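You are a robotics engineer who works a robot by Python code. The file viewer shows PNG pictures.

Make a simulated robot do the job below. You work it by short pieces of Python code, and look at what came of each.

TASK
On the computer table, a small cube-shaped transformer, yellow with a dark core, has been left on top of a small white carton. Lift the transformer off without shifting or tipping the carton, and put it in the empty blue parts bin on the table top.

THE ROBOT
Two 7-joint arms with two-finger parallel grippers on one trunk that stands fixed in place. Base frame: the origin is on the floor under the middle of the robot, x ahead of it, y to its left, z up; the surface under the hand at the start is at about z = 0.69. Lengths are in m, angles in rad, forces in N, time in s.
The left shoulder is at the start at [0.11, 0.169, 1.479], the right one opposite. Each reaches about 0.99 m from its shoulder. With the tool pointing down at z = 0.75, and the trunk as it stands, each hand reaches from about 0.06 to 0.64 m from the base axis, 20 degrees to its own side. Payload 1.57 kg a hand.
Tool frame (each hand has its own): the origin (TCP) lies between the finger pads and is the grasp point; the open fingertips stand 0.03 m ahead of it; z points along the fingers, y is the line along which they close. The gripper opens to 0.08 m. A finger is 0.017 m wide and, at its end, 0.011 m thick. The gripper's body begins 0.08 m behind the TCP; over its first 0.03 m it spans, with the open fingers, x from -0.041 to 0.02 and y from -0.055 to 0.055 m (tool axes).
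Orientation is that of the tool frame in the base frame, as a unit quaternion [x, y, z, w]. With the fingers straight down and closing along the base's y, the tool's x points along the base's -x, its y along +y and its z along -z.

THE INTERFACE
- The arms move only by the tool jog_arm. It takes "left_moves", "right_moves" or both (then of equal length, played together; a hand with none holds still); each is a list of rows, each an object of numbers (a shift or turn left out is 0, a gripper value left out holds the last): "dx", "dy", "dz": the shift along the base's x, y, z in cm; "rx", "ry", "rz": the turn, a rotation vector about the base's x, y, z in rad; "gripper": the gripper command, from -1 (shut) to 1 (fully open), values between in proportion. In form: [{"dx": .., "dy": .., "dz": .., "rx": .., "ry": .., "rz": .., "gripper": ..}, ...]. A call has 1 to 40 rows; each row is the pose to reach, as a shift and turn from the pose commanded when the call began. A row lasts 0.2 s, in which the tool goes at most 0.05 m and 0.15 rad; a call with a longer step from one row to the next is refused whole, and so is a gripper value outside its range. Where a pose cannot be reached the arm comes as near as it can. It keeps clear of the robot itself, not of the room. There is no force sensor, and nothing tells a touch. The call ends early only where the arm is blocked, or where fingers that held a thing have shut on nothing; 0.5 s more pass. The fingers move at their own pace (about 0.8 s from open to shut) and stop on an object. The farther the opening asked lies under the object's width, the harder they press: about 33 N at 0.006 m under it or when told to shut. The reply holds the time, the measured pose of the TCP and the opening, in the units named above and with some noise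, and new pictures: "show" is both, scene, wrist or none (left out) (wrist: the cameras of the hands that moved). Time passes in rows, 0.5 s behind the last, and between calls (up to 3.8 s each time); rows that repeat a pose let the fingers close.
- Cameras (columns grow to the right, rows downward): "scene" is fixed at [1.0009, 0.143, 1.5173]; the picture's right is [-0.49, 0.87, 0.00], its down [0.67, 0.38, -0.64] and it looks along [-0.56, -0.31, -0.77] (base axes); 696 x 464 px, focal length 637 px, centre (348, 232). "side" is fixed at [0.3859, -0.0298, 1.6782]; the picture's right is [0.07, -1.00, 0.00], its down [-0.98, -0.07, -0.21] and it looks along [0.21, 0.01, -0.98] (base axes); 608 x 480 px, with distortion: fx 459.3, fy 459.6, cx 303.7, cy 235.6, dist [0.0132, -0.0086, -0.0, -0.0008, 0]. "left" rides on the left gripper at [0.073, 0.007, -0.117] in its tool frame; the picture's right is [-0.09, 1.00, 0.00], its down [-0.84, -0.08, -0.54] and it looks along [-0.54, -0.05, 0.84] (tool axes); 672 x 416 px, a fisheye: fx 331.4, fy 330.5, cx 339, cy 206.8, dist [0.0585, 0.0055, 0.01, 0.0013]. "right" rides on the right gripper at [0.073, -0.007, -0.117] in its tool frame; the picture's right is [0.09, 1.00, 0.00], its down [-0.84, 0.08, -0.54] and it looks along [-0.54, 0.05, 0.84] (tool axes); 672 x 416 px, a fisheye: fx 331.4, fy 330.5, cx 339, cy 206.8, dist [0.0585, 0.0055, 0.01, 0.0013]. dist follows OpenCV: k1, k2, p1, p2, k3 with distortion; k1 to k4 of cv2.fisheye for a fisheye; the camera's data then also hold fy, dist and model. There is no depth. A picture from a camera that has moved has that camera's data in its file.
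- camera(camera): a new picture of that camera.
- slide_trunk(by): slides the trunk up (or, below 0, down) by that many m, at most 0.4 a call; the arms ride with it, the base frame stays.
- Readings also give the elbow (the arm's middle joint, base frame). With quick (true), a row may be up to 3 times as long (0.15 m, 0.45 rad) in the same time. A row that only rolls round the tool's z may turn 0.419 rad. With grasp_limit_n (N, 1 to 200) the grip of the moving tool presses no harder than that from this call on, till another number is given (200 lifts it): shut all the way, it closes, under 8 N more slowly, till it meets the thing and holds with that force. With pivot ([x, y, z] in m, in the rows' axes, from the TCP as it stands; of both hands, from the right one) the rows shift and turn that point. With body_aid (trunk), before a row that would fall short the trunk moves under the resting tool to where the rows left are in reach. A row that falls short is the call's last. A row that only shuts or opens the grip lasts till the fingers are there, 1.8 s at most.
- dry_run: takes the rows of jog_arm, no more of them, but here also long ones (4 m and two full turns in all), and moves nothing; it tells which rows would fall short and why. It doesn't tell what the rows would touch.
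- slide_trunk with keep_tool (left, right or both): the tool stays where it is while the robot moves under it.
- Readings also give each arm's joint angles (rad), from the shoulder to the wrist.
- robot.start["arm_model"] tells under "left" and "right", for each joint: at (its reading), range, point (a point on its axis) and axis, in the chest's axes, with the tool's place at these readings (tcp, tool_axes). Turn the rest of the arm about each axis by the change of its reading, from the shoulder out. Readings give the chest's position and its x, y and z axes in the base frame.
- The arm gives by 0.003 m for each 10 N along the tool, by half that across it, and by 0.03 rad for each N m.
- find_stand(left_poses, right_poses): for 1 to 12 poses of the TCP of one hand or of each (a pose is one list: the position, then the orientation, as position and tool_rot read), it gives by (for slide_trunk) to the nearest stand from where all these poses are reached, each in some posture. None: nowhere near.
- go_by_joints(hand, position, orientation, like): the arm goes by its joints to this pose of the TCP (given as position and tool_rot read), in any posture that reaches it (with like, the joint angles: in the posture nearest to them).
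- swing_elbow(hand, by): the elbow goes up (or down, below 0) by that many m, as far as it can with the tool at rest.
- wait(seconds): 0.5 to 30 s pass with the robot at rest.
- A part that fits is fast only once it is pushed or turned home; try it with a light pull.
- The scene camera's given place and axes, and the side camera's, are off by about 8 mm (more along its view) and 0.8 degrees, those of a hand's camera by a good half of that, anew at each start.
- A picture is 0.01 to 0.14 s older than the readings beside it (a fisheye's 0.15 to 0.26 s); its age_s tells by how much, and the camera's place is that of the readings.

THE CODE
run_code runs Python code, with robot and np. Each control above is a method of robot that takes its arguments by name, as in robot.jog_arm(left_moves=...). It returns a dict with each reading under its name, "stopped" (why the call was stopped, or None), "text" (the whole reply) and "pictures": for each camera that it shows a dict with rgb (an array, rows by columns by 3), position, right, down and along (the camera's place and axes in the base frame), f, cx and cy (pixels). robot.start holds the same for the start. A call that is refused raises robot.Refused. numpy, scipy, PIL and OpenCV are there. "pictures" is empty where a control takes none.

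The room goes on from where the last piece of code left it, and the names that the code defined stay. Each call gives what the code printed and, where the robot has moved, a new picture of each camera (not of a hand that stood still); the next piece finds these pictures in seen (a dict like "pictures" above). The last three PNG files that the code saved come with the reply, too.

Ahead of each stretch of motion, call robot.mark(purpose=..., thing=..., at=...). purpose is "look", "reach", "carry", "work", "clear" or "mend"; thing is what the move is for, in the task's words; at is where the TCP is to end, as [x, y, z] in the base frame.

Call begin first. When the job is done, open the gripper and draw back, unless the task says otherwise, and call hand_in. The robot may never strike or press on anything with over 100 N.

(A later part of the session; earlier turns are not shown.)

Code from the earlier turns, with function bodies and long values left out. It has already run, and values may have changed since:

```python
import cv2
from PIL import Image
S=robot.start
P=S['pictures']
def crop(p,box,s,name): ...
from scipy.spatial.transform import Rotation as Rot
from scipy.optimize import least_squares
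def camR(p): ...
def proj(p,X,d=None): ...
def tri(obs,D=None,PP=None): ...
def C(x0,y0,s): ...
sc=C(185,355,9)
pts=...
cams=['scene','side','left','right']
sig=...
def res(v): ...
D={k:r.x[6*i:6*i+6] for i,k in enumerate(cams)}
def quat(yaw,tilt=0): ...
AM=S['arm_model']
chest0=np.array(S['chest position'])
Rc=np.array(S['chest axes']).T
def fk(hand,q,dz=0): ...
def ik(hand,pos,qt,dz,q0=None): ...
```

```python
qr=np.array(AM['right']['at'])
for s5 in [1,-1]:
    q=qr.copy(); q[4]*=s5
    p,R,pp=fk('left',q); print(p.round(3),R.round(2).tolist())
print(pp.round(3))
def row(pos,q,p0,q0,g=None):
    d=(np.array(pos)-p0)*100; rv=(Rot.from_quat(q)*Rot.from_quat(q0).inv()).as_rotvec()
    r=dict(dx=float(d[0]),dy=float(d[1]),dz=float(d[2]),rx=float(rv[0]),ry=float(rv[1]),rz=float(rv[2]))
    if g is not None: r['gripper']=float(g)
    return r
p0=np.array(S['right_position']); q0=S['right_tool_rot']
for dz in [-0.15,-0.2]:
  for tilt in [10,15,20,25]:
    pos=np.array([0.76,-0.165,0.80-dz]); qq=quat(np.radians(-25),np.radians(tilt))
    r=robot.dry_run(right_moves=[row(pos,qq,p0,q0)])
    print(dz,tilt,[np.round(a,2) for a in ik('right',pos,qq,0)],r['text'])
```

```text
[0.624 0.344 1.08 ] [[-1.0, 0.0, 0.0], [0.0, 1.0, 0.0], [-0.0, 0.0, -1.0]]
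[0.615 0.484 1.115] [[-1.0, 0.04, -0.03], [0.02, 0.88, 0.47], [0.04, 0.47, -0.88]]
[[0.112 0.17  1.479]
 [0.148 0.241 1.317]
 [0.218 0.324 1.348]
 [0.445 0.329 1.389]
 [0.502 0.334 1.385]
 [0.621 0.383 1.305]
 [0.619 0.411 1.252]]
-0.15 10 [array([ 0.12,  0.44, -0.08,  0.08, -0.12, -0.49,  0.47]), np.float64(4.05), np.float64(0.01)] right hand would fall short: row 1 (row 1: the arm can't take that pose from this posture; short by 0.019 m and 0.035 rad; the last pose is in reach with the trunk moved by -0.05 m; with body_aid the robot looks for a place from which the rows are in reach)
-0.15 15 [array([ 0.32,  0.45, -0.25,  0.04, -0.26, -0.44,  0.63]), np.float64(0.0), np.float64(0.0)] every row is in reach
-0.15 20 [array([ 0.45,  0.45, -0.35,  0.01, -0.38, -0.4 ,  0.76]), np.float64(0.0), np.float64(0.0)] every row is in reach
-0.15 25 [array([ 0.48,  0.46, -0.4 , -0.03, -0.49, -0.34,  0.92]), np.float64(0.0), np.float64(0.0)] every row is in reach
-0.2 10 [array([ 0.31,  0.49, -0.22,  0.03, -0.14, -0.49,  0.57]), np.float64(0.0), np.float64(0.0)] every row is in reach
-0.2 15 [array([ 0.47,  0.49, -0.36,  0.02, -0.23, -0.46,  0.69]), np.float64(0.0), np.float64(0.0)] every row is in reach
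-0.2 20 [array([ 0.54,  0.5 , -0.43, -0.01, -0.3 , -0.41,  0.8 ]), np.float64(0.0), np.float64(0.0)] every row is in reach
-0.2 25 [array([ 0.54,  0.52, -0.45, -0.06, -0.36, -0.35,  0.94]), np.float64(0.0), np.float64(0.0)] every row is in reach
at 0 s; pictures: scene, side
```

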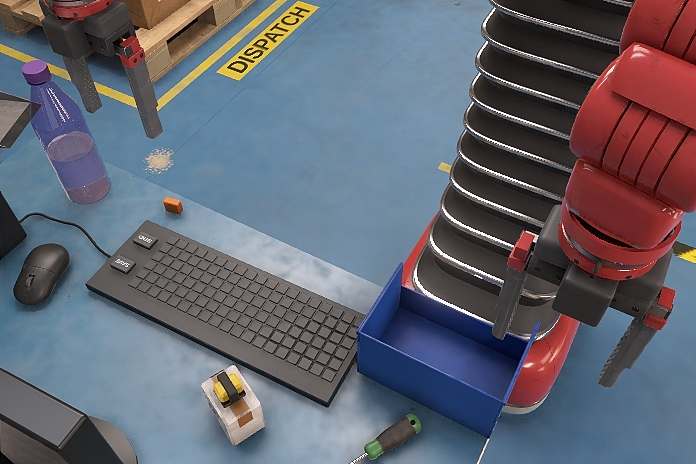

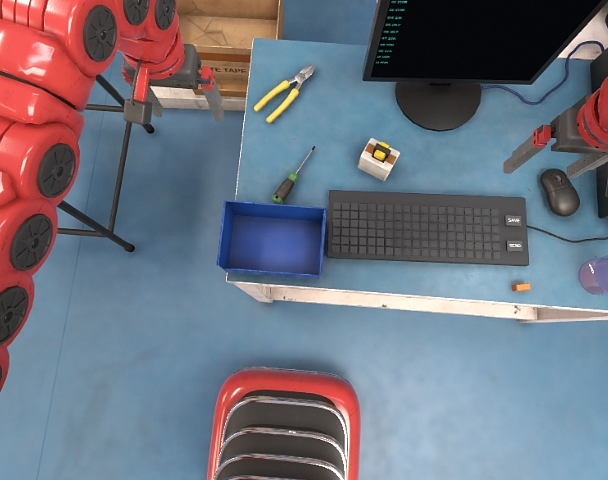

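```python
for dz in [-0.14,-0.16,-0.18]:
  for tilt in [12,15]:
    print('dz',dz,'tilt',tilt)
    q=None
    for pos,yaw in [([0.763,-0.166,0.80],-25),([0.76,-0.165,0.86],-25),([0.66,-0.08,0.86],-15),([0.62,-0.04,0.86],-10),([0.575,0.02,0.85],0),([0.575,0.02,0.85],-20),([0.57,0.03,0.80],0),([0.57,0.03,0.80],-20),([0.57,0.03,0.735],0)]:
        q,e,er=ik('right',pos,quat(np.radians(yaw),np.radians(tilt)),dz,q)
        print('  ',pos,yaw,q.round(2),round(e,1),round(er,3),fk('right',q,dz)[2][3].round(2))
```

```text
dz -0.14 tilt 12
   [0.763, -0.166, 0.8] -25 [ 0.11  0.43 -0.08  0.08 -0.14 -0.47  0.48] 4.2 0.009 [ 0.52 -0.15  1.08]
   [0.76, -0.165, 0.86] -25 [ 0.36  0.5  -0.27  0.01 -0.16 -0.46  0.62] 0.0 0.0 [ 0.53 -0.17  1.15]
   [0.66, -0.08, 0.86] -15 [ 0.37  0.61 -0.44 -0.19  0.09 -0.27  0.72] 0.0 0.0 [ 0.5  -0.1   1.24]
   [0.62, -0.04, 0.86] -10 [ 0.05  0.63 -0.27 -0.28  0.05 -0.19  0.62] 1.4 0.002 [ 0.5  -0.04  1.26]
   [0.575, 0.02, 0.85] 0 [ 0.07  0.63 -0.41 -0.28  0.16 -0.18  0.62] 7.4 0.007 [0.47 0.   1.25]
   [0.575, 0.02, 0.85] -20 [-0.    0.63 -0.39 -0.28  0.05 -0.2   1.08] 2.7 0.003 [0.46 0.02 1.25]
   [0.57, 0.03, 0.8] 0 [ 0.13  0.58 -0.48 -0.25 -0.06 -0.18  0.89] 0.0 0.0 [0.46 0.   1.21]
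   [0.57, 0.03, 0.8] -20 [ 0.1   0.57 -0.48 -0.24 -0.14 -0.21  1.32] 0.0 0.0 [0.46 0.01 1.2 ]
   [0.57, 0.03, 0.735] 0 [ 0.13  0.49 -0.46 -0.21 -0.46 -0.19  1.15] 0.0 0.0 [ 0.47 -0.    1.14]
dz -0.14 tilt 15
   [0.763, -0.166, 0.8] -25 [ 0.22  0.44 -0.17  0.06 -0.22 -0.44  0.57] 0.0 0.0 [ 0.52 -0.15  1.09]
   [0.76, -0.165, 0.86] -25 [ 0.46  0.49 -0.35  0.01 -0.22 -0.45  0.69] 0.0 0.0 [ 0.52 -0.17  1.14]
   [0.66, -0.08, 0.86] -15 [ 0.35  0.62 -0.45 -0.21  0.05 -0.24  0.77] 0.0 0.0 [ 0.5  -0.09  1.24]
   [0.62, -0.04, 0.86] -10 [ 0.1   0.63 -0.34 -0.28  0.03 -0.17  0.72] 5.0 0.005 [ 0.49 -0.03  1.26]
   [0.575, 0.02, 0.85] 0 [ 0.1   0.63 -0.46 -0.28  0.11 -0.16  0.73] 10.6 0.009 [0.46 0.01 1.25]
   [0.575, 0.02, 0.85] -20 [ 0.02  0.63 -0.44 -0.28 -0.02 -0.19  1.21] 4.6 0.005 [0.45 0.03 1.25]
   [0.57, 0.03, 0.8] 0 [ 0.11  0.58 -0.5  -0.26 -0.17 -0.15  1.04] 0.0 0.0 [0.45 0.02 1.21]
   [0.57, 0.03, 0.8] -20 [ 0.07  0.57 -0.49 -0.25 -0.24 -0.2   1.46] 0.0 0.0 [0.45 0.03 1.2 ]
   [0.57, 0.03, 0.735] 0 [ 0.13  0.48 -0.49 -0.23 -0.66 -0.17  1.4 ] 0.0 0.0 [0.46 0.01 1.14]
dz -0.16 tilt 12
   [0.763, -0.166, 0.8] -25 [ 0.15  0.45 -0.11  0.07 -0.15 -0.48  0.5 ] 0.0 0.0 [ 0.53 -0.15  1.08]
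   [0.76, -0.165, 0.86] -25 [ 0.42  0.51 -0.31  0.02 -0.15 -0.48  0.64] 0.0 0.0 [ 0.53 -0.18  1.14]
   [0.66, -0.08, 0.86] -15 [-0.81  0.58  0.49 -0.09 -0.19 -0.37  0.15] 0.0 0.0 [ 0.45 -0.05  1.19]
   [0.62, -0.04, 0.86] -10 [-0.94  0.63  0.54 -0.14 -0.34 -0.32  0.2 ] 0.0 0.0 [ 0.43 -0.03  1.22]
   [0.575, 0.02, 0.85] 0 [-1.17  0.63  0.61 -0.14 -0.35 -0.32  0.12] 3.0 0.005 [0.39 0.01 1.21]
   [0.575, 0.02, 0.85] -20 [-1.15  0.63  0.57 -0.15 -0.44 -0.31  0.59] 0.0 0.0 [0.39 0.02 1.21]
   [0.57, 0.03, 0.8] 0 [-1.02  0.58  0.49 -0.19 -0.22 -0.24  0.17] 0.0 0.0 [0.42 0.02 1.19]
   [0.57, 0.03, 0.8] -20 [-1.06  0.57  0.48 -0.17 -0.28 -0.26  0.61] 0.0 0.0 [0.41 0.04 1.18]
   [0.57, 0.03, 0.735] 0 [-0.98  0.49  0.44 -0.16  0.08 -0.23  0.04] 0.0 0.0 [0.42 0.03 1.13]
dz -0.16 tilt 15
   [0.763, -0.166, 0.8] -25 [ 0.33  0.46 -0.25  0.04 -0.25 -0.44  0.62] 0.0 0.0 [ 0.52 -0.16  1.09]
   [0.76, -0.165, 0.86] -25 [ 0.51  0.51 -0.38  0.02 -0.21 -0.47  0.7 ] 0.0 0.0 [ 0.52 -0.18  1.14]
   [0.66, -0.08, 0.86] -15 [ 0.6   0.63 -0.61 -0.13  0.1  -0.33  0.84] 6.4 0.01 [ 0.47 -0.12  1.21]
   [0.62, -0.04, 0.86] -10 [ 0.49  0.63 -0.61 -0.16  0.12 -0.31  0.85] 25.9 0.034 [ 0.47 -0.08  1.21]
   [0.575, 0.02, 0.85] 0 [ 0.02  0.63 -0.39 -0.28  0.08 -0.17  0.7 ] 26.0 0.025 [0.47 0.01 1.23]
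   [0.575, 0.02, 0.85] -20 [-0.06  0.63 -0.36 -0.28 -0.06 -0.2   1.18] 19.2 0.023 [0.46 0.03 1.24]
   [0.57, 0.03, 0.8] 0 [ 0.1   0.6  -0.49 -0.27 -0.01 -0.15  0.9 ] 0.0 0.0 [0.45 0.02 1.21]
   [0.57, 0.03, 0.8] -20 [ 0.06  0.6  -0.49 -0.26 -0.12 -0.2   1.36] 0.0 0.0 [0.45 0.03 1.2 ]
   [0.57, 0.03, 0.735] 0 [ 0.13  0.51 -0.5  -0.24 -0.52 -0.16  1.32] 0.0 0.0 [0.46 0.01 1.14]
dz -0.18 tilt 12
   [0.763, -0.166, 0.8] -25 [ 0.28  0.47 -0.21  0.04 -0.18 -0.47  0.57] 0.0 0.0 [ 0.53 -0.16  1.08]
   [0.76, -0.165, 0.86] -25 [ 0.46  0.52 -0.34  0.02 -0.13 -0.5   0.66] 0.0 0.0 [ 0.52 -0.18  1.13]
   [0.66, -0.08, 0.86] -15 [ 0.64  0.63 -0.61 -0.09  0.15 -0.4   0.8 ] 9.8 0.018 [ 0.47 -0.13  1.19]
   [0.62, -0.04, 0.86] -10 [ 0.54  0.63 -0.61 -0.11  0.17 -0.38  0.79] 29.9 0.053 [ 0.47 -0.1   1.19]
   [0.575, 0.02, 0.85] 0 [ 0.38  0.63 -0.61 -0.15  0.18 -0.34  0.75] 41.0 0.062 [ 0.45 -0.04  1.19]
   [0.575, 0.02, 0.85] -20 [ 0.34  0.63 -0.61 -0.14  0.12 -0.37  1.16] 35.2 0.058 [ 0.45 -0.03  1.19]
   [0.57, 0.03, 0.8] 0 [ 0.08  0.63 -0.45 -0.28  0.17 -0.17  0.66] 0.0 0.0 [0.46 0.01 1.21]
   [0.57, 0.03, 0.8] -20 [ 0.07  0.62 -0.47 -0.26  0.07 -0.21  1.15] 0.0 0.0 [0.45 0.02 1.2 ]
   [0.57, 0.03, 0.735] 0 [ 0.13  0.54 -0.48 -0.23 -0.22 -0.18  1.01] 0.0 0.0 [0.47 0.   1.14]
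dz -0.18 tilt 15
   [0.763, -0.166, 0.8] -25 [ 0.4   0.47 -0.3   0.03 -0.24 -0.45  0.66] 0.0 0.0 [ 0.52 -0.17  1.09]
   [0.76, -0.165, 0.86] -25 [ 0.54  0.52 -0.41  0.02 -0.18 -0.49  0.71] 0.0 0.0 [ 0.51 -0.18  1.13]
   [0.66, -0.08, 0.86] -15 [ 0.62  0.63 -0.61 -0.1   0.11 -0.37  0.83] 15.9 0.028 [ 0.47 -0.13  1.19]
   [0.62, -0.04, 0.86] -10 [ 0.51  0.63 -0.61 -0.12  0.12 -0.36  0.83] 36.2 0.059 [ 0.47 -0.09  1.19]
   [0.575, 0.02, 0.85] 0 [ 0.34  0.63 -0.61 -0.17  0.13 -0.3   0.8 ] 47.1 0.059 [ 0.45 -0.03  1.19]
   [0.575, 0.02, 0.85] -20 [ 0.3   0.63 -0.61 -0.16  0.06 -0.34  1.23] 39.3 0.058 [ 0.44 -0.02  1.19]
   [0.57, 0.03, 0.8] 0 [ 0.1   0.63 -0.49 -0.28  0.12 -0.16  0.78] 2.8 0.002 [0.45 0.02 1.2 ]
   [0.57, 0.03, 0.8] -20 [ 0.05  0.62 -0.48 -0.27 -0.01 -0.2   1.26] 0.0 0.0 [0.44 0.03 1.2 ]
   [0.57, 0.03, 0.735] 0 [ 0.12  0.54 -0.5  -0.25 -0.37 -0.15  1.21] 0.0 0.0 [0.45 0.01 1.14]
at 0 s; pictures: none, as the robot has not moved
```

```python
yaw=np.radians(-25); tilt=np.radians(15)
qg=quat(yaw,tilt); Rg=Rot.from_quat(qg).as_matrix()
obj=np.array([0.7671,-0.1678,0.783])
grasp=obj-0.021*Rg[:,2]; pre=grasp-0.05*Rg[:,2]
print(grasp,pre)
robot.mark(purpose='reach',thing='transformer',at=[float(a) for a in pre])
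r=robot.slide_trunk(by=-0.15); print(r['text'])
p0=np.array(r['right_position']); q0=r['right_tool_rot']
way=[(pre,qg),(grasp,qg),(grasp+[0,0,0.05],qg),([0.68,-0.09,0.865],quat(np.radians(-18),np.radians(9))),([0.62,-0.03,0.86],quat(np.radians(-12),np.radians(6))),
([0.58,0.025,0.845],quat(np.radians(-8),np.radians(6))),([0.565,0.03,0.79],quat(np.radians(-5),np.radians(13))),([0.565,0.03,0.735],quat(np.radians(-5),tilt))]
print(robot.dry_run(right_moves=[row(p,q,p0,q0) for p,q in way])['text'])
```

```text
[ 0.76217404 -0.16550299  0.80328444] [ 0.75044555 -0.1600339   0.85158073]
t: 2.2
left_position: [0.6923, 0.1646, 0.9164]
left_tool_rot: [0.0, 1.0, 0.0, -0.001]
left_gripper_width: 0.0802
left_joint angles: [0.641, 0.543, -0.435, 0.026, 0.044, -0.571, 0.234]
left_elbow: [0.501, 0.2102, 1.1934]
right_position: [0.6425, -0.3531, 0.9185]
right_tool_rot: [0.001, 1.0, 0.0, -0.001]
right_gripper_width: 0.0801
right_joint angles: [1.098, 0.621, -0.524, -0.052, 0.251, -0.503, -0.084]
right_elbow: [0.4525, -0.3365, 1.2233]
trunk travel left (down, up): [-0.643, 0.247]
chest position: [0.0038, -0.0005, 1.2425]
chest axes: [[1.0, 0.0, -0.0035], [0.0, 1.0, 0.0005], [0.0035, -0.0005, 1.0]]
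every row is in reach
at 2 s; pictures: scene, right, left, side
```

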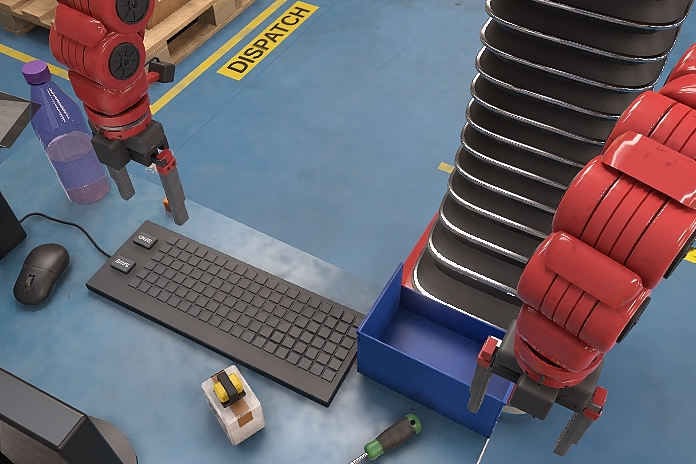

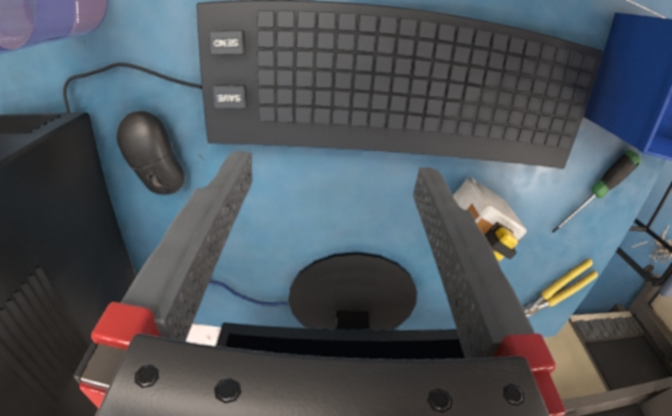

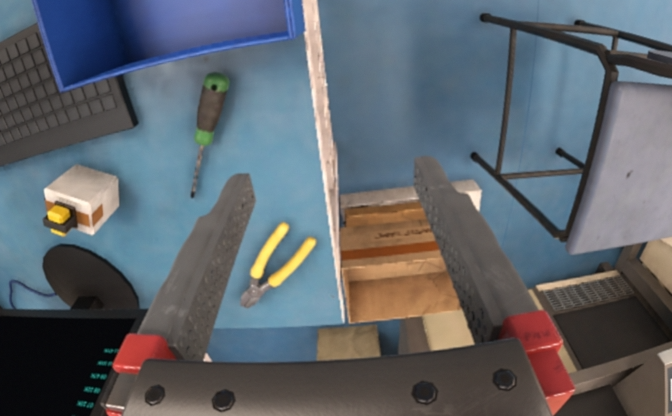

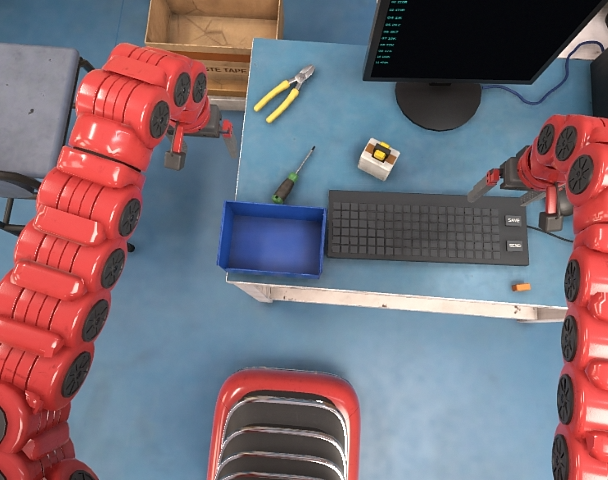

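```python
P1=dict(seen)
from scipy.spatial.transform import Slerp
def ease(n): 
    t=np.arange(1,n+1)/n; return t*t*(3-2*t)
sl=Slerp([0,1],Rot.from_quat([q0,qg]))
ctrl=pre+np.array([-0.02,-0.02,0.06])
rows=[row((1-s)**2*p0+2*s*(1-s)*ctrl+s*s*pre,sl(s).as_quat(),p0,q0,1-0.6*s) for s in ease(11)]
d=robot.dry_run(right_moves=rows); print(d['text'])
if 'every row' in d['text']:
    robot.mark(purpose='reach',thing='transformer',at=[float(a) for a in pre])
    r=robot.jog_arm(right_moves=rows); print(r['text'])
    P2={k:robot.camera(camera=k)['pictures'][k] for k in cams}
    crop(P2['right'],(220,30,460,250),4,'a.png')
    crop(P2['scene'],(150,280,310,460),5,'b.png')
    crop(P2['left'],(0,130,140,270),6,'c.png')
```

```text
every row is in reach
t: 6.1
left_position: [0.6925, 0.1653, 0.9155]
left_tool_rot: [0.0, 1.0, 0.0, -0.001]
left_gripper_width: 0.0802
left_joint angles: [0.641, 0.539, -0.435, 0.028, 0.037, -0.571, 0.234]
left_elbow: [0.5025, 0.2101, 1.1883]
right_position: [0.7502, -0.1603, 0.8525]
right_tool_rot: [0.216, 0.968, -0.031, 0.126]
right_gripper_width: 0.055
right_joint angles: [0.494, 0.538, -0.387, -0.052, -0.155, -0.4, 0.764]
right_elbow: [0.5107, -0.1766, 1.1635]
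right joints allow a turn about the tool's z of: [2.443, -3.665]
trunk travel left (down, up): [-0.643, 0.247]
chest position: [0.0049, -0.0005, 1.2432]
chest axes: [[1.0, 0.0, -0.0036], [0.0, 1.0, -0.0001], [0.0036, 0.0001, 1.0]]
at 6 s; pictures: scene, right, side, a.png, b.png, c.png
```

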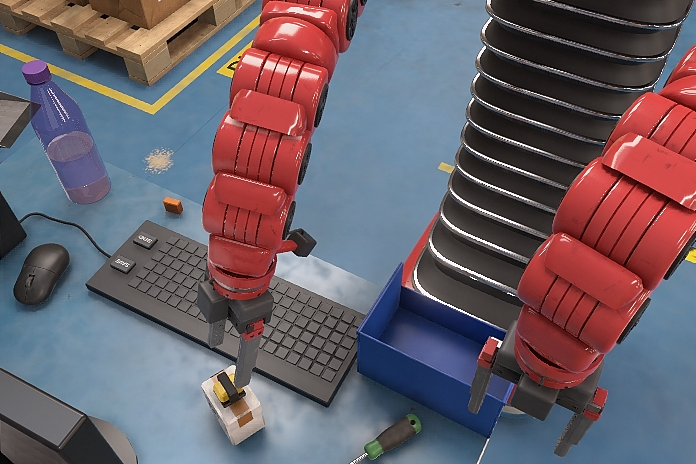

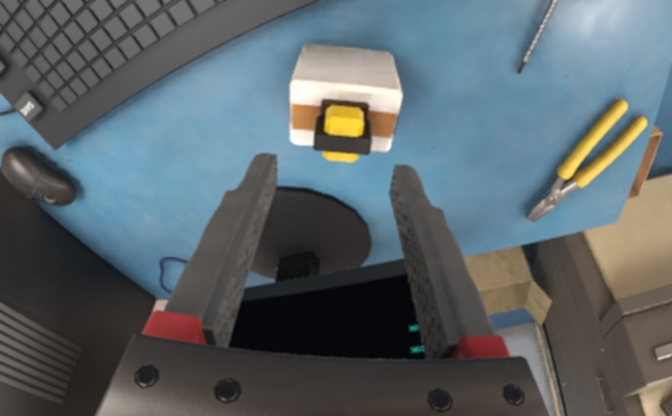

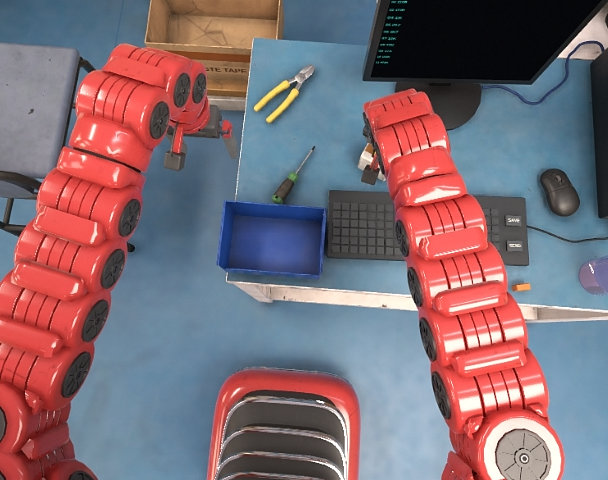

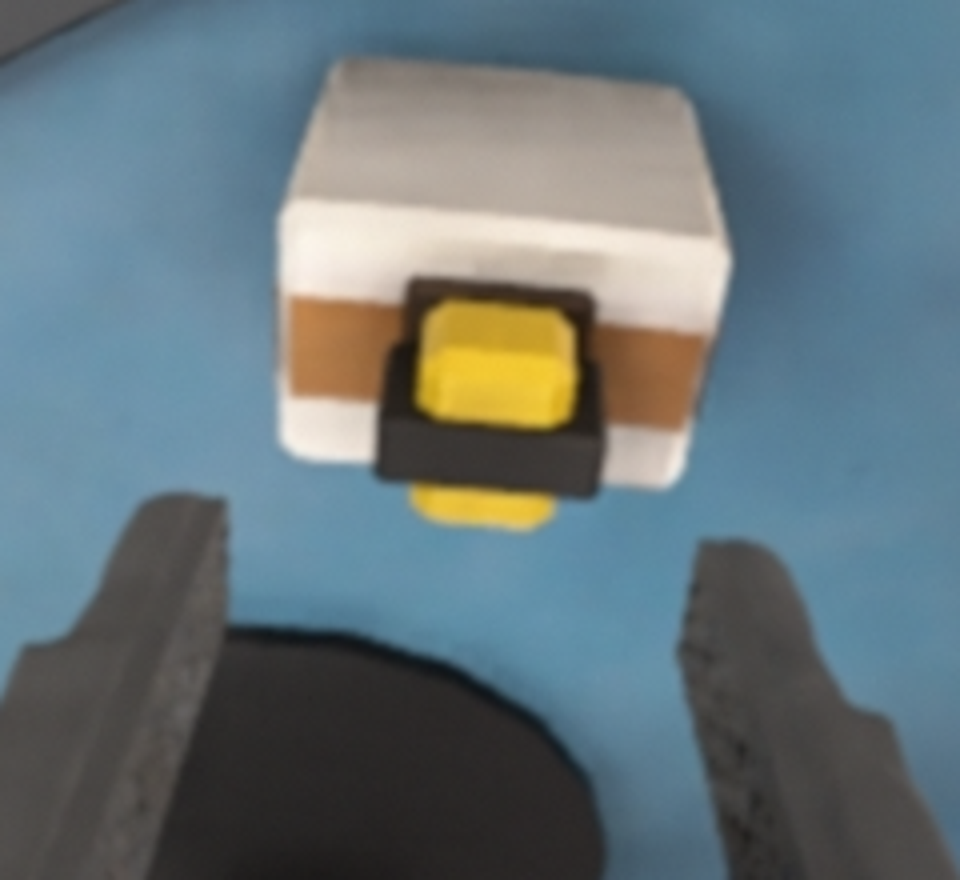

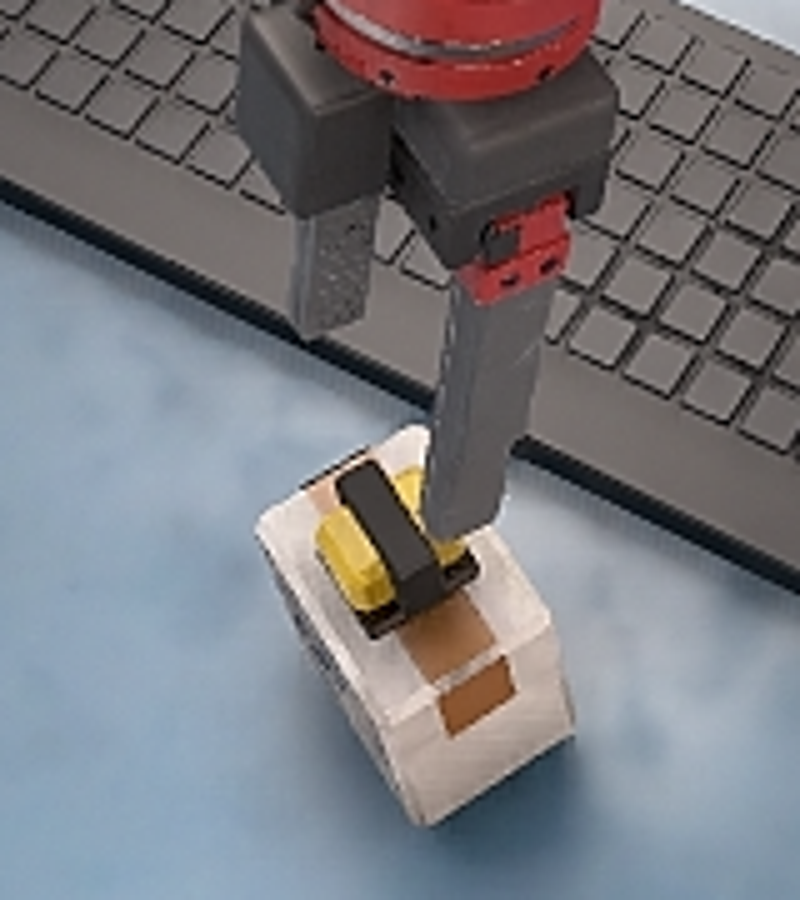

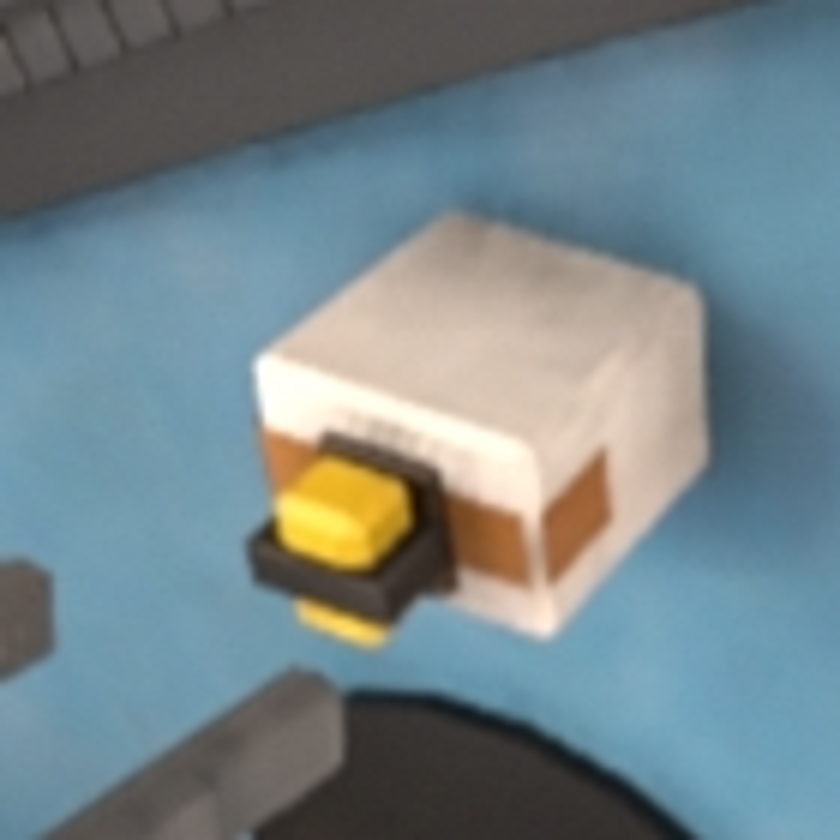

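```python
r2=C(220,30,4); s2=C(150,280,5); l2=C(0,130,6)
PP=dict(P); PP['right2']=P2['right']; PP['left2']=P2['left']
pts2={k:dict(v) for k,v in pts.items()}
pts2['c--'].update(right2=r2(280,203),left2=l2(254,358))
pts2['c-+'].update(right2=r2(730,240),left2=l2(537,445))
pts2['c++'].update(right2=r2(682,490),left2=l2(550,640))
pts2['c+-'].update(right2=r2(280,458))
pts2['b--'].update(right2=r2(338,55),left2=l2(453,210))
pts2['b-+'].update(right2=r2(687,88),left2=l2(703,285))
pts2['core'].update(right2=r2(490,460),left2=l2(319,579))
pts2['k--']=dict(right2=r2(381,421),left2=l2(248,541),scene=sc(358,148))
pts2['k+-']=dict(right2=r2(375,478),left2=l2(253,578),scene=sc(285,190))
pts2['k-+']=dict(right2=r2(606,441),left2=l2(386,582),scene=sc(475,335))
pts2['k++']=dict(right2=r2(600,499),left2=l2(390,620),scene=sc(402,380))
pts2['tip+']=dict(right2=r2(700,540),scene=s2(490,505))
del pts2['tip+']
pt=np.array(r['right_position']); Rt=Rot.from_quat(r['right_tool_rot']).as_matrix()
names2=list(pts2)
def res2(v):
    D={k:v[6*i:6*i+6] for i,k in enumerate(cams)}
    X=v[24:].reshape(-1,3); rr=[]
    for n,x in zip(names2,X):
        for k,uv in pts2[n].items(): rr.append((proj(PP[k],x,D[k.rstrip('2')])[0]-uv)/0.7)
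    for k in cams: rr.append(D[k]/sig[k])
    return np.concatenate(rr)
v0=np.concatenate([np.zeros(24)]+[tri(pts2[n],None,PP)[0] for n in names2])
o=least_squares(res2,v0,loss='soft_l1',x_scale=0.01)
D2={k:o.x[6*i:6*i+6] for i,k in enumerate(cams)}; D2['right2']=D2['right']; D2['left2']=D2['left']
print({k:D2[k].round(4) for k in cams})
X2={}
for n,ob in pts2.items():
    X,rr=tri(ob,D2,PP); X2[n]=X; print(n,X.round(4),'tool',(Rt.T@(X-pt)).round(4),np.abs(rr).max().round(1))
def overlay(p,d,box,s,pts3,name):
    im=np.array(Image.fromarray(p['rgb']).crop(box).resize(((box[2]-box[0])*s,(box[3]-box[1])*s),Image.BICUBIC))
    for uv in proj(p,np.array(pts3),d):
        cv2.circle(im,(int((uv[0]+.5-box[0])*s),int((uv[1]+.5-box[1])*s)),3,(0,255,0),-1)
    Image.fromarray(im).save(name)
tips=[pt+Rt@np.array([x,y,z]) for x in(-.0085,.0085) for y in(-.0275,.0275) for z in (0.03,0,-0.03)]+[pt+Rt@np.array([0,0,z]) for z in(0.03,0.06)]
overlay(P2['right'],D2['right'],(220,30,460,270),4,tips,'a.png')
overlay(P2['scene'],D2['scene'],(150,280,310,460),5,tips,'b.png')
overlay(P2['left'],D2['left'],(0,130,140,270),6,tips,'c.png')
```

```text
{'scene': array([ 0.0004,  0.0052, -0.002 , -0.002 , -0.0058,  0.0034]), 'side': array([ 0.002 ,  0.    ,  0.007 ,  0.0015, -0.0007, -0.0062]), 'left': array([ 0.002 , -0.0035, -0.0005, -0.0003,  0.0041,  0.0025]), 'right': array([ 0.0021,  0.0038,  0.0053,  0.0033,  0.0056, -0.    ])}
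c++ [ 0.8036 -0.1426  0.7655] tool [-0.0171  0.0392  0.0944] 1.1
c+- [ 0.7768 -0.2059  0.7623] tool [-0.0188 -0.0294  0.0985] 0.7
c-- [ 0.7323 -0.1849  0.7647] tool [ 0.0281 -0.0294  0.0836] 0.7
c-+ [ 0.7609 -0.1234  0.7626] tool [0.0289 0.0384 0.0851] 0.7
b-+ [ 0.7616 -0.1239  0.6973] tool [0.0449 0.0387 0.1484] 0.7
b-- [ 0.7329 -0.1835  0.6992] tool [ 0.0451 -0.0275  0.1468] 0.5
b++ [ 0.8038 -0.1433  0.6981] tool [-0.0002  0.0391  0.1596] 0.3
core [ 0.7685 -0.1642  0.7921] tool [-0.0021  0.0046  0.063 ] 0.7
bin+- [ 0.6307 -0.0548  0.8039] tool [0.1603 0.0449 0.0074] 0.1
bin++ [0.6313 0.1436 0.8013] tool [ 0.2419  0.2246 -0.0127] 0.3
bin-+ [0.504  0.1425 0.8021] tool [ 0.3526  0.1694 -0.0427] 0.1
bin-- [ 0.5049 -0.0557  0.8048] tool [ 0.2698 -0.0096 -0.0224] 0.4
lip-- [ 0.5057 -0.0523  0.7502] tool [ 0.2846 -0.0058  0.0302] 0.6
hole [0.6712 0.0463 0.7155] tool [0.1891 0.1541 0.0905] 1.7
kb++ [ 0.6974 -0.0623  0.7093] tool [0.1233 0.067  0.115 ] 1.1
kb+- [ 0.7125 -0.4876  0.7132] tool [-0.0654 -0.3115  0.1633] 0.8
kb-- [ 0.5669 -0.4921  0.7125] tool [ 0.0603 -0.3775  0.131 ] 0.3
save [ 0.6593 -0.4585  0.7217] tool [-0.0092 -0.3078  0.1395] 0.5
k-- [ 0.7567 -0.1762  0.7932] tool [ 0.0031 -0.0113  0.0606] 0.8
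k+- [ 0.766  -0.1812  0.7926] tool [-0.007  -0.0118  0.0639] 0.5
k-+ [ 0.7711 -0.1476  0.7911] tool [0.0027 0.0207 0.0627] 0.7
k++ [ 0.7805 -0.1516  0.7915] tool [-0.0073  0.0212  0.0649] 1.0
at 6 s; pictures: a.png, b.png, c.png
```

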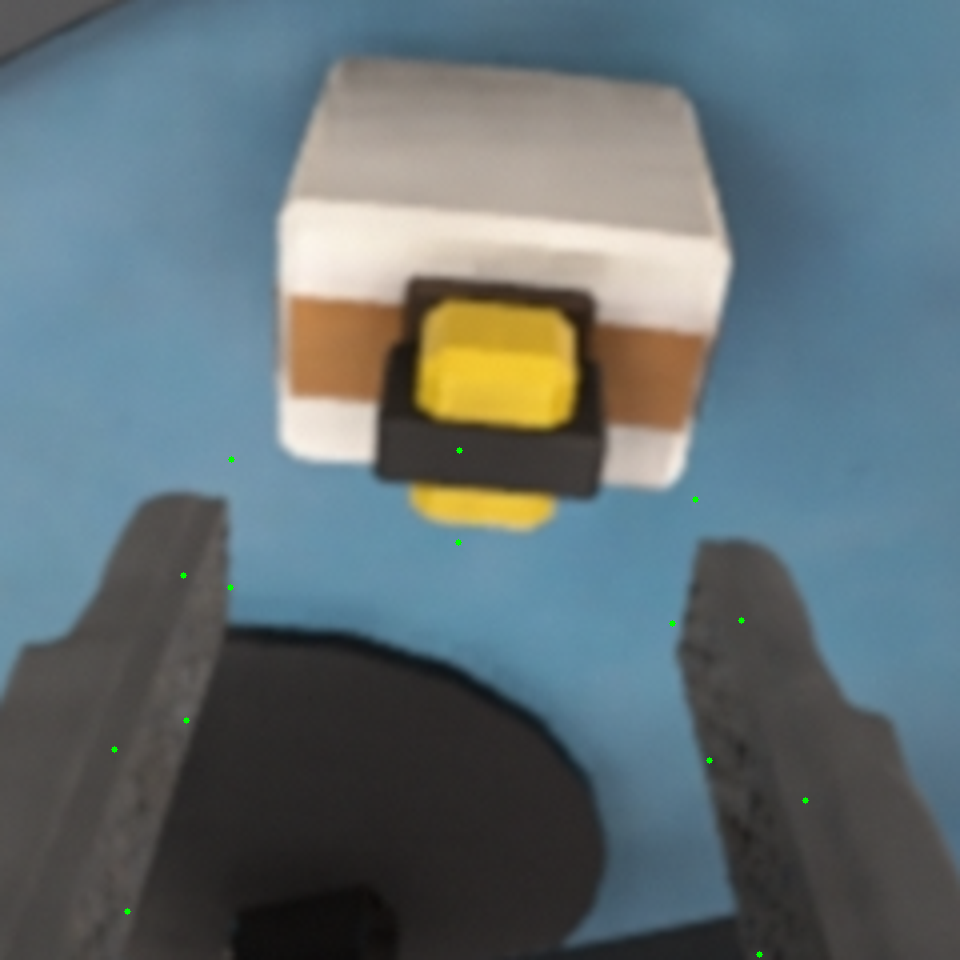

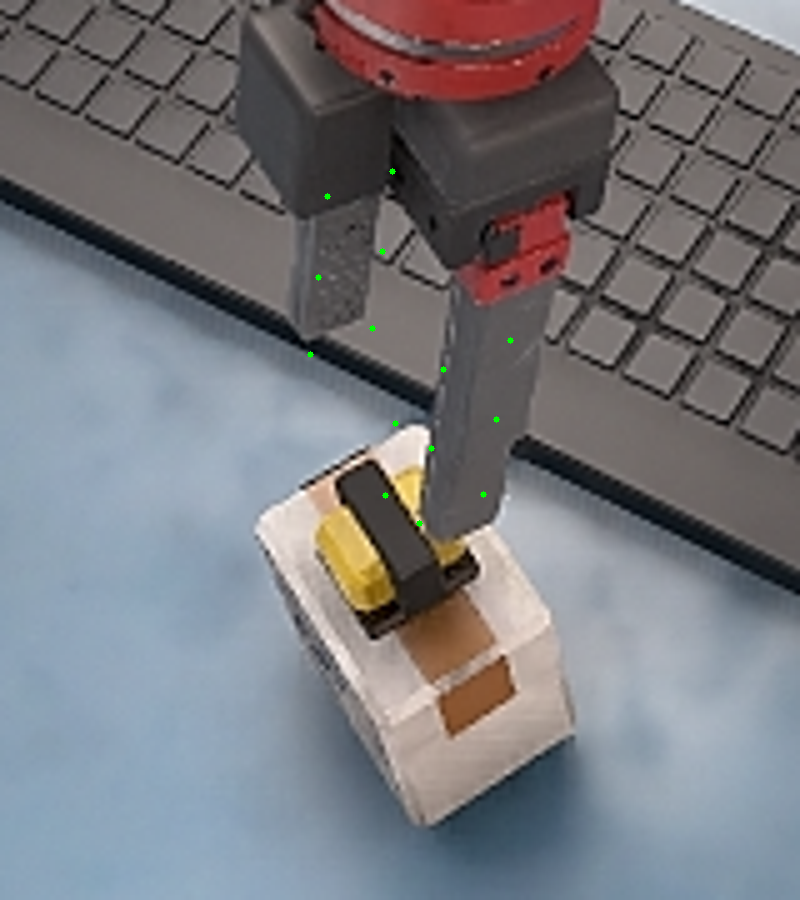

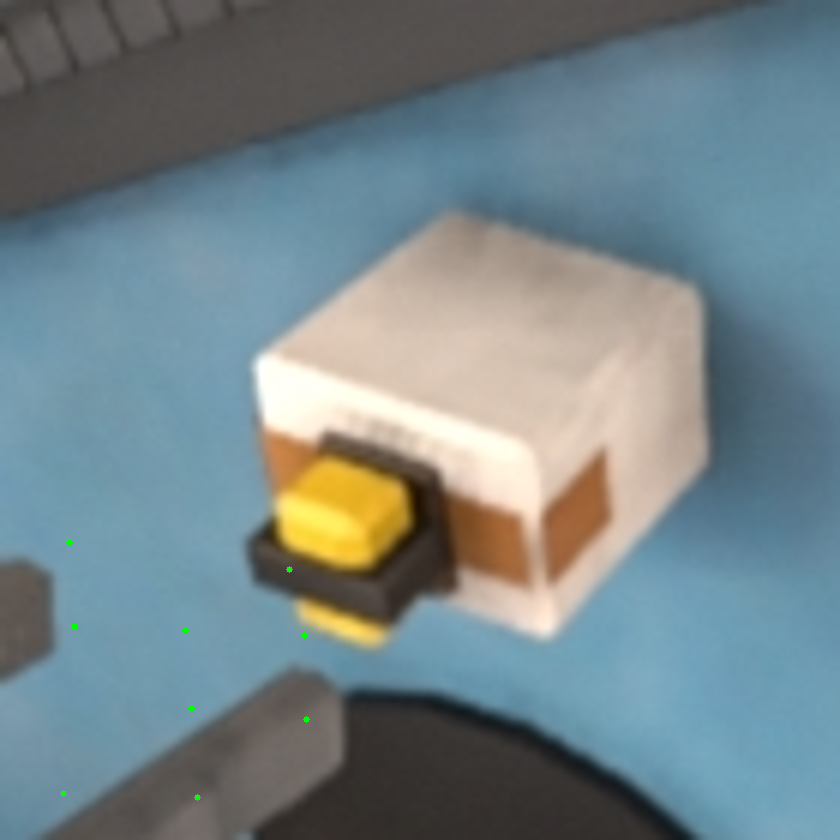

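```python
tipobs={(1,-1):dict(right2=r2(226,498),scene=s2(363,320),left2=l2(50,573)),(-1,-1):dict(right2=r2(227,610),scene=s2(305,338),left2=l2(53,652)),
(1,1):dict(right2=r2(700,540)),(-1,1):dict(right2=r2(678,650),scene=s2(422,515))}
for k,ob in tipobs.items():
    if len(ob)>1:
        X,rr=tri(ob,D2,PP); print(k,(Rt.T@(X-pt)).round(4),rr.round(1))
for zs in [0.02,0.001]:
    def res3(v):
        rr=[res2(v[:-3])]; D={k:v[6*i:6*i+6] for i,k in enumerate(cams)}; a,b,c=v[-3:]
        for (sx,sy),ob in tipobs.items():
            for k,uv in ob.items(): rr.append((proj(PP[k],pt+Rt@np.array([sx*a,sy*b,c]),D[k.rstrip('2')])[0]-uv)/0.8)
        rr.append([(a-.008)/.001,(b-.0275)/.0005,(c-.03)/zs])
        return np.concatenate(rr)
    o3=least_squares(res3,np.concatenate([o.x,[.008,.0275,.03]]),x_scale=0.01)
    print(zs,o3.cost,o3.x[-3:].round(4),o3.x[:24].reshape(4,6).round(4))
    X3=dict(zip(names2,o3.x[24:-3].reshape(-1,3)))
    for n in ['c++','c--','c-+','b--','b-+','b++','core','k--','k+-','k-+','k++','bin+-','bin-+']: print(n,X3[n].round(4),(Rt.T@(X3[n]-pt)).round(4))
    if zs==0.02: Xf=X3; Df={k:o3.x[6*i:6*i+6] for i,k in enumerate(cams)}
```

```text
(1, -1) [ 0.0057 -0.0273  0.0248] [-0.   0.4  0.3  0.1  0.1 -0.8]
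(-1, -1) [-0.0091 -0.0272  0.0244] [-0.3  1.   1.   0.8  0.2 -1.6]
(-1, 1) [-0.0094  0.0278  0.025 ] [ 0.2 -0.1 -0.6 -0.3]
0.02 44.267463868915 [0.0075 0.0276 0.0245] [[ 0.0022  0.0046 -0.0009 -0.0021 -0.0061  0.004 ]
 [ 0.0015  0.0006  0.0063 -0.     -0.0009 -0.0063]
 [ 0.0023 -0.005  -0.0012 -0.0004  0.0044  0.0039]
 [ 0.0018  0.0026  0.0034  0.0041  0.0069  0.0005]]
c++ [ 0.8018 -0.1419  0.7651] [-0.0152  0.0391  0.0942]
c-- [ 0.7305 -0.1844  0.7641] [ 0.0301 -0.0297  0.0837]
c-+ [ 0.7591 -0.1227  0.7622] [0.0309 0.0383 0.085 ]
b-- [ 0.731  -0.1828  0.6986] [ 0.0472 -0.0277  0.1469]
b-+ [ 0.7598 -0.1231  0.6968] [0.0469 0.0386 0.1484]
b++ [ 0.8021 -0.1428  0.6973] [0.0018 0.0388 0.16  ]
core [ 0.7668 -0.1636  0.7917] [-0.0002  0.0044  0.063 ]
k-- [ 0.755  -0.1757  0.7927] [ 0.0049 -0.0115  0.0607]
k+- [ 0.7643 -0.1807  0.7922] [-0.0052 -0.0121  0.0639]
k-+ [ 0.7693 -0.1469  0.7907] [0.0046 0.0206 0.0626]
k++ [ 0.7788 -0.1509  0.7911] [-0.0054  0.021   0.0648]
bin+- [ 0.6289 -0.0542  0.8031] [0.1623 0.0446 0.0077]
bin-+ [0.5021 0.1432 0.8011] [ 0.3548  0.1693 -0.0422]
0.001 46.73007305419861 [0.0075 0.0277 0.0291] [[ 0.0013  0.0066  0.0005 -0.0034 -0.0055  0.0052]
 [ 0.0017  0.0008  0.0087 -0.     -0.001  -0.0051]
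 [ 0.0025 -0.0062  0.0025 -0.0004  0.0042  0.0046]
 [ 0.0022 -0.0001  0.0062  0.002   0.0043  0.0009]]
c++ [ 0.8029 -0.1424  0.7608] [-0.0152  0.0391  0.0987]
c-- [ 0.7313 -0.1849  0.7596] [ 0.0303 -0.0298  0.0882]
c-+ [ 0.7601 -0.1231  0.7578] [0.031  0.0384 0.0895]
b-- [ 0.7319 -0.1834  0.694 ] [ 0.0473 -0.0279  0.1516]
b-+ [ 0.7609 -0.1236  0.6922] [0.0469 0.0386 0.1532]
b++ [ 0.8032 -0.1434  0.6924] [0.0018 0.0387 0.165 ]
core [ 0.7677 -0.1641  0.7874] [-0.0002  0.0044  0.0674]
k-- [ 0.7559 -0.1762  0.7883] [ 0.005  -0.0116  0.0651]
k+- [ 0.7653 -0.1813  0.7878] [-0.0052 -0.0122  0.0684]
k-+ [ 0.7703 -0.1474  0.7864] [0.0047 0.0206 0.067 ]
k++ [ 0.7798 -0.1514  0.7869] [-0.0054  0.021   0.0692]
bin+- [ 0.6298 -0.0544  0.7986] [0.1627 0.0449 0.0122]
bin-+ [0.5029 0.1437 0.7966] [ 0.3554  0.1701 -0.0377]
at 6 s; pictures: none, as the robot has not moved
```

```python
D3={k:o3.x[6*i:6*i+6] for i,k in enumerate(cams)}
grasp=X3['core']-[0,0,0.010]-0.0187*Rg[:,2]
print(grasp)
cur=pre.copy()
lat=Rg[:,1]*((grasp-cur)@Rg[:,1])
rows=[row(cur+(grasp-cur-lat)*s+lat*min(1,2*s),qg,cur,qg) for s in ease(6)]
d=robot.dry_run(right_moves=rows); print(d['text'])
if 'every row' in d['text']:
    robot.mark(purpose='reach',thing='transformer',at=[float(a) for a in grasp])
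    r=robot.jog_arm(right_moves=rows); print(r['text']); cur=grasp.copy()
    P3={k:robot.camera(camera=k)['pictures'][k] for k in cams}
    crop(P3['right'],(220,50,460,270),4,'a.png')
    crop(P3['scene'],(175,330,295,460),7,'b.png')
    crop(P3['left'],(0,130,140,270),6,'c.png')
```

```text
[ 0.76335505 -0.16205877  0.79546133]
every row is in reach
t: 8.5
left_position: [0.6925, 0.1653, 0.9155]
left_tool_rot: [0.0, 1.0, 0.0, -0.001]
left_gripper_width: 0.0802
left_joint angles: [0.641, 0.539, -0.435, 0.028, 0.037, -0.571, 0.234]
left_elbow: [0.5025, 0.2101, 1.1883]
right_position: [0.7627, -0.1616, 0.7954]
right_tool_rot: [0.216, 0.968, -0.031, 0.127]
right_gripper_width: 0.055
right_joint angles: [0.187, 0.464, -0.169, 0.002, -0.218, -0.4, 0.637]
right_elbow: [0.5166, -0.158, 1.1005]
right joints allow a turn about the tool's z of: [2.443, -3.491]
trunk travel left (down, up): [-0.643, 0.247]
chest position: [0.005, -0.0005, 1.2432]
chest axes: [[1.0, 0.0001, -0.0037], [-0.0001, 1.0, -0.0001], [0.0037, 0.0001, 1.0]]
at 9 s; pictures: scene, right, side, a.png, b.png, c.png
```

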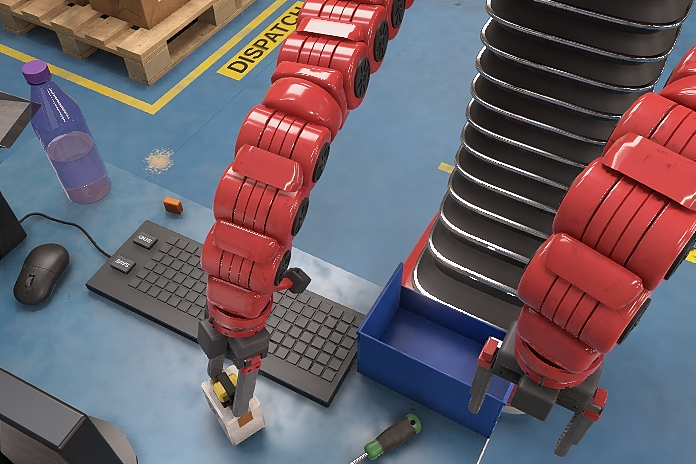

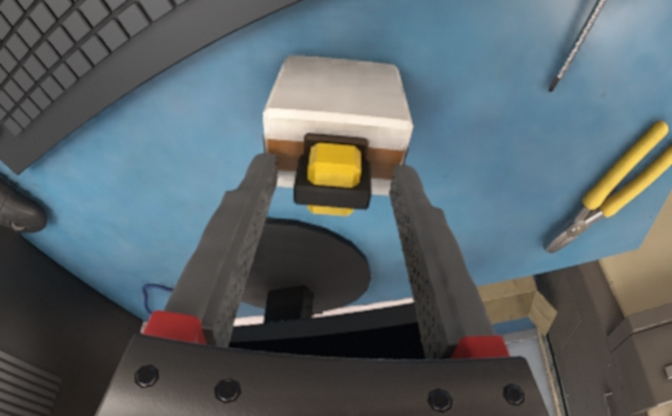

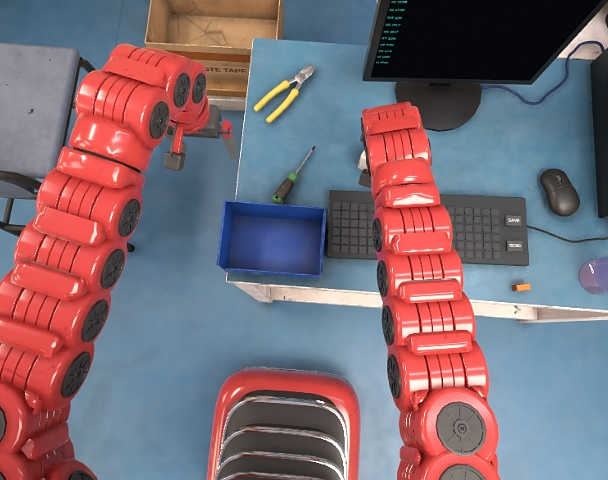

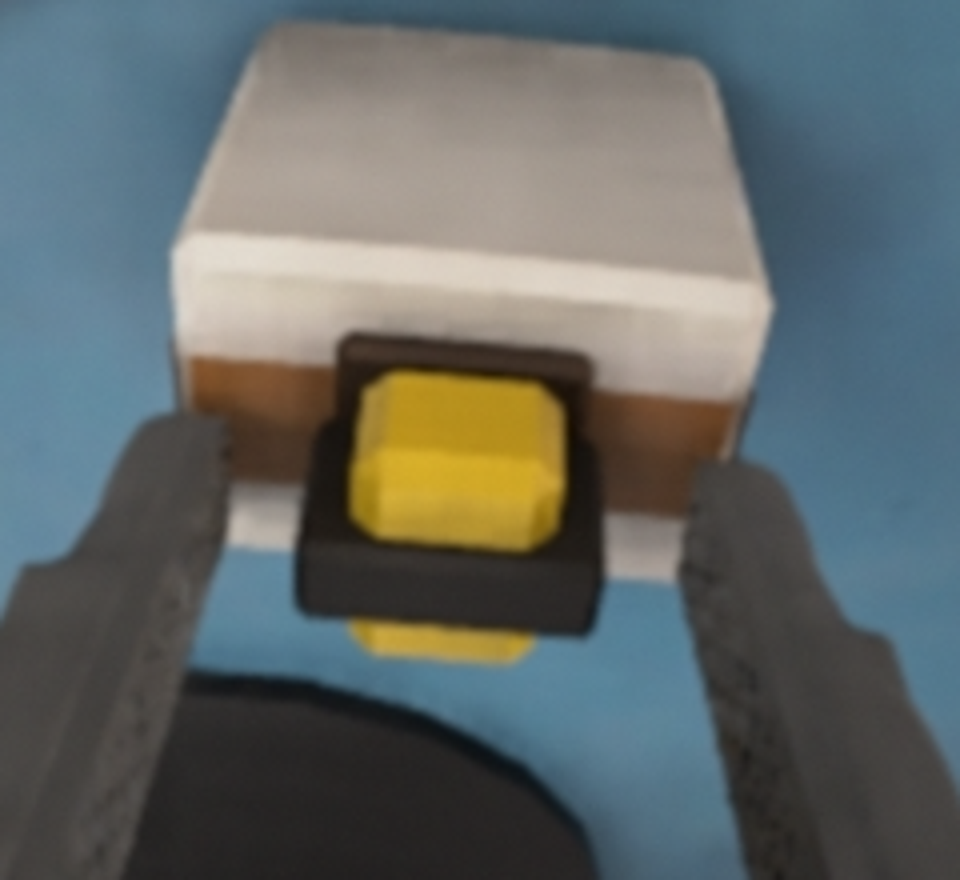

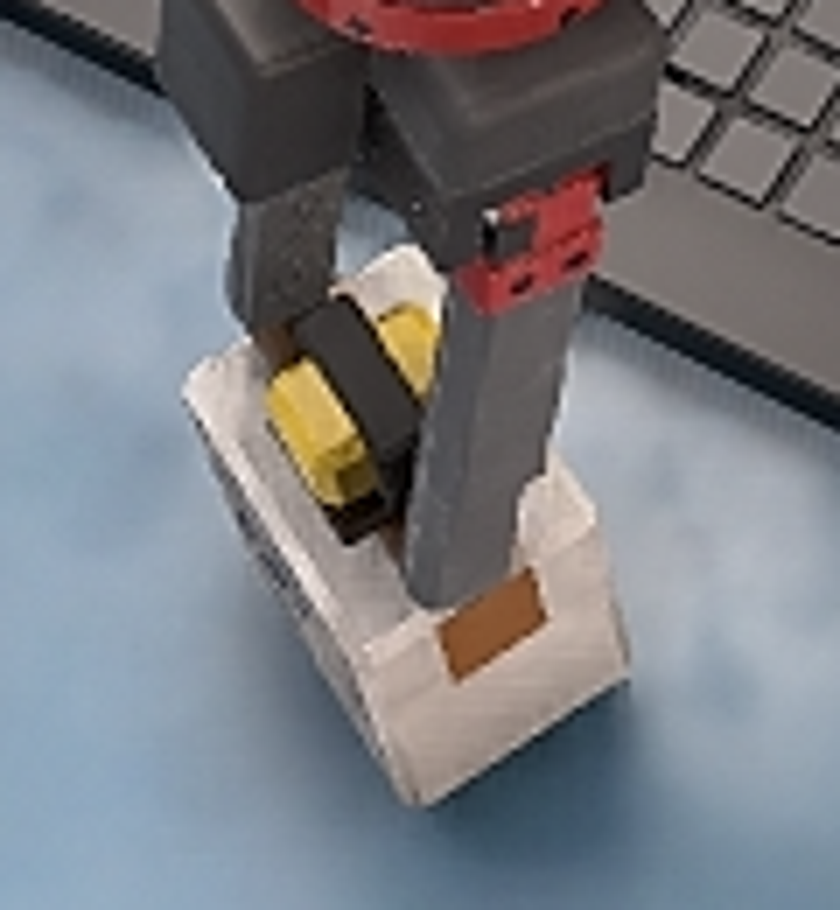

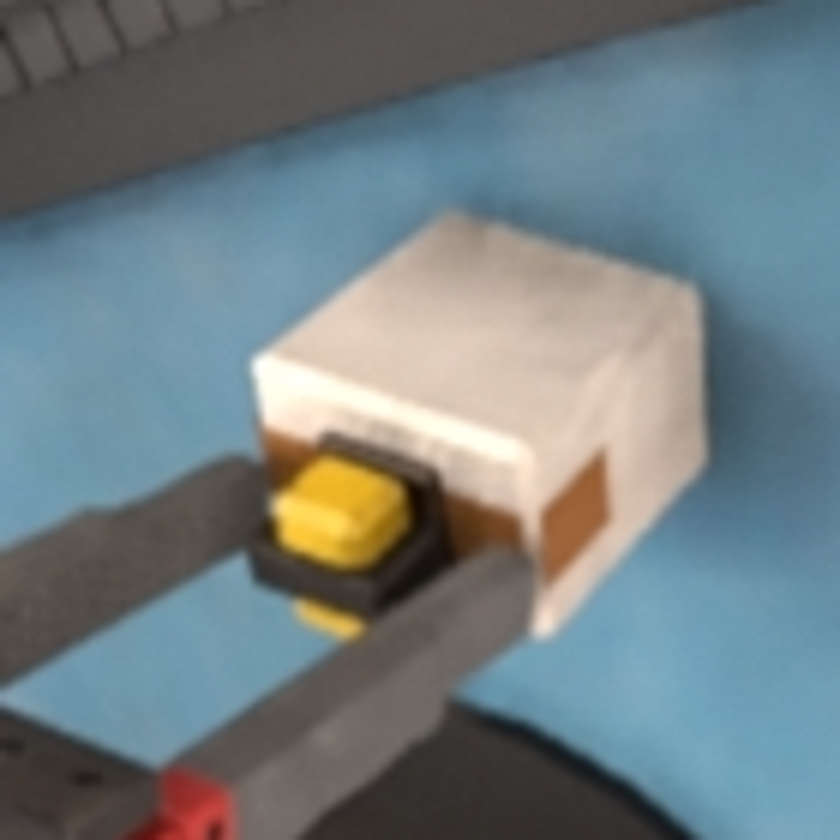

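```python
robot.mark(purpose='reach',thing='transformer',at=[float(a) for a in grasp])
r=robot.jog_arm(right_moves=[dict(gripper=-1)],grasp_limit_n=15); print(r['right_gripper_width'],r['right_position'],r['stopped'])
zg=r['right_position'][2]
if 0.025<r['right_gripper_width']<0.036:
    up=grasp+[0,0,0.045]
    robot.mark(purpose='carry',thing='transformer',at=[float(a) for a in up])
    r=robot.jog_arm(right_moves=[dict(dz=float(4.5*s)) for s in ease(5)]); print(r['text']); cur=up.copy()
P4={k:robot.camera(camera=k)['pictures'][k] for k in cams}
crop(P4['right'],(220,30,460,250),4,'a.png')
crop(P4['scene'],(175,330,295,460),7,'b.png')
crop(P4['left'],(0,130,140,270),6,'c.png')
```

```text
0.0336 [0.762, -0.162, 0.7963] None
t: 12.3
left_position: [0.6927, 0.1654, 0.9154]
left_tool_rot: [0.0, 1.0, 0.0, -0.001]
left_gripper_width: 0.0802
left_joint angles: [0.641, 0.539, -0.435, 0.028, 0.037, -0.571, 0.234]
left_elbow: [0.5025, 0.2101, 1.1883]
right_position: [0.7622, -0.1635, 0.8416]
right_tool_rot: [0.215, 0.968, -0.028, 0.126]
right_gripper_width: 0.0334
right_joint angles: [0.358, 0.482, -0.286, 0.016, -0.229, -0.442, 0.674]
right_elbow: [0.5132, -0.1682, 1.1265]
right joints allow a turn about the tool's z of: [2.618, -3.665]
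trunk travel left (down, up): [-0.643, 0.247]
chest position: [0.0051, -0.0004, 1.2432]
chest axes: [[1.0, 0.0, -0.0038], [0.0, 1.0, -0.0002], [0.0038, 0.0002, 1.0]]
at 12 s; pictures: scene, right, side, a.png, b.png, c.png
```

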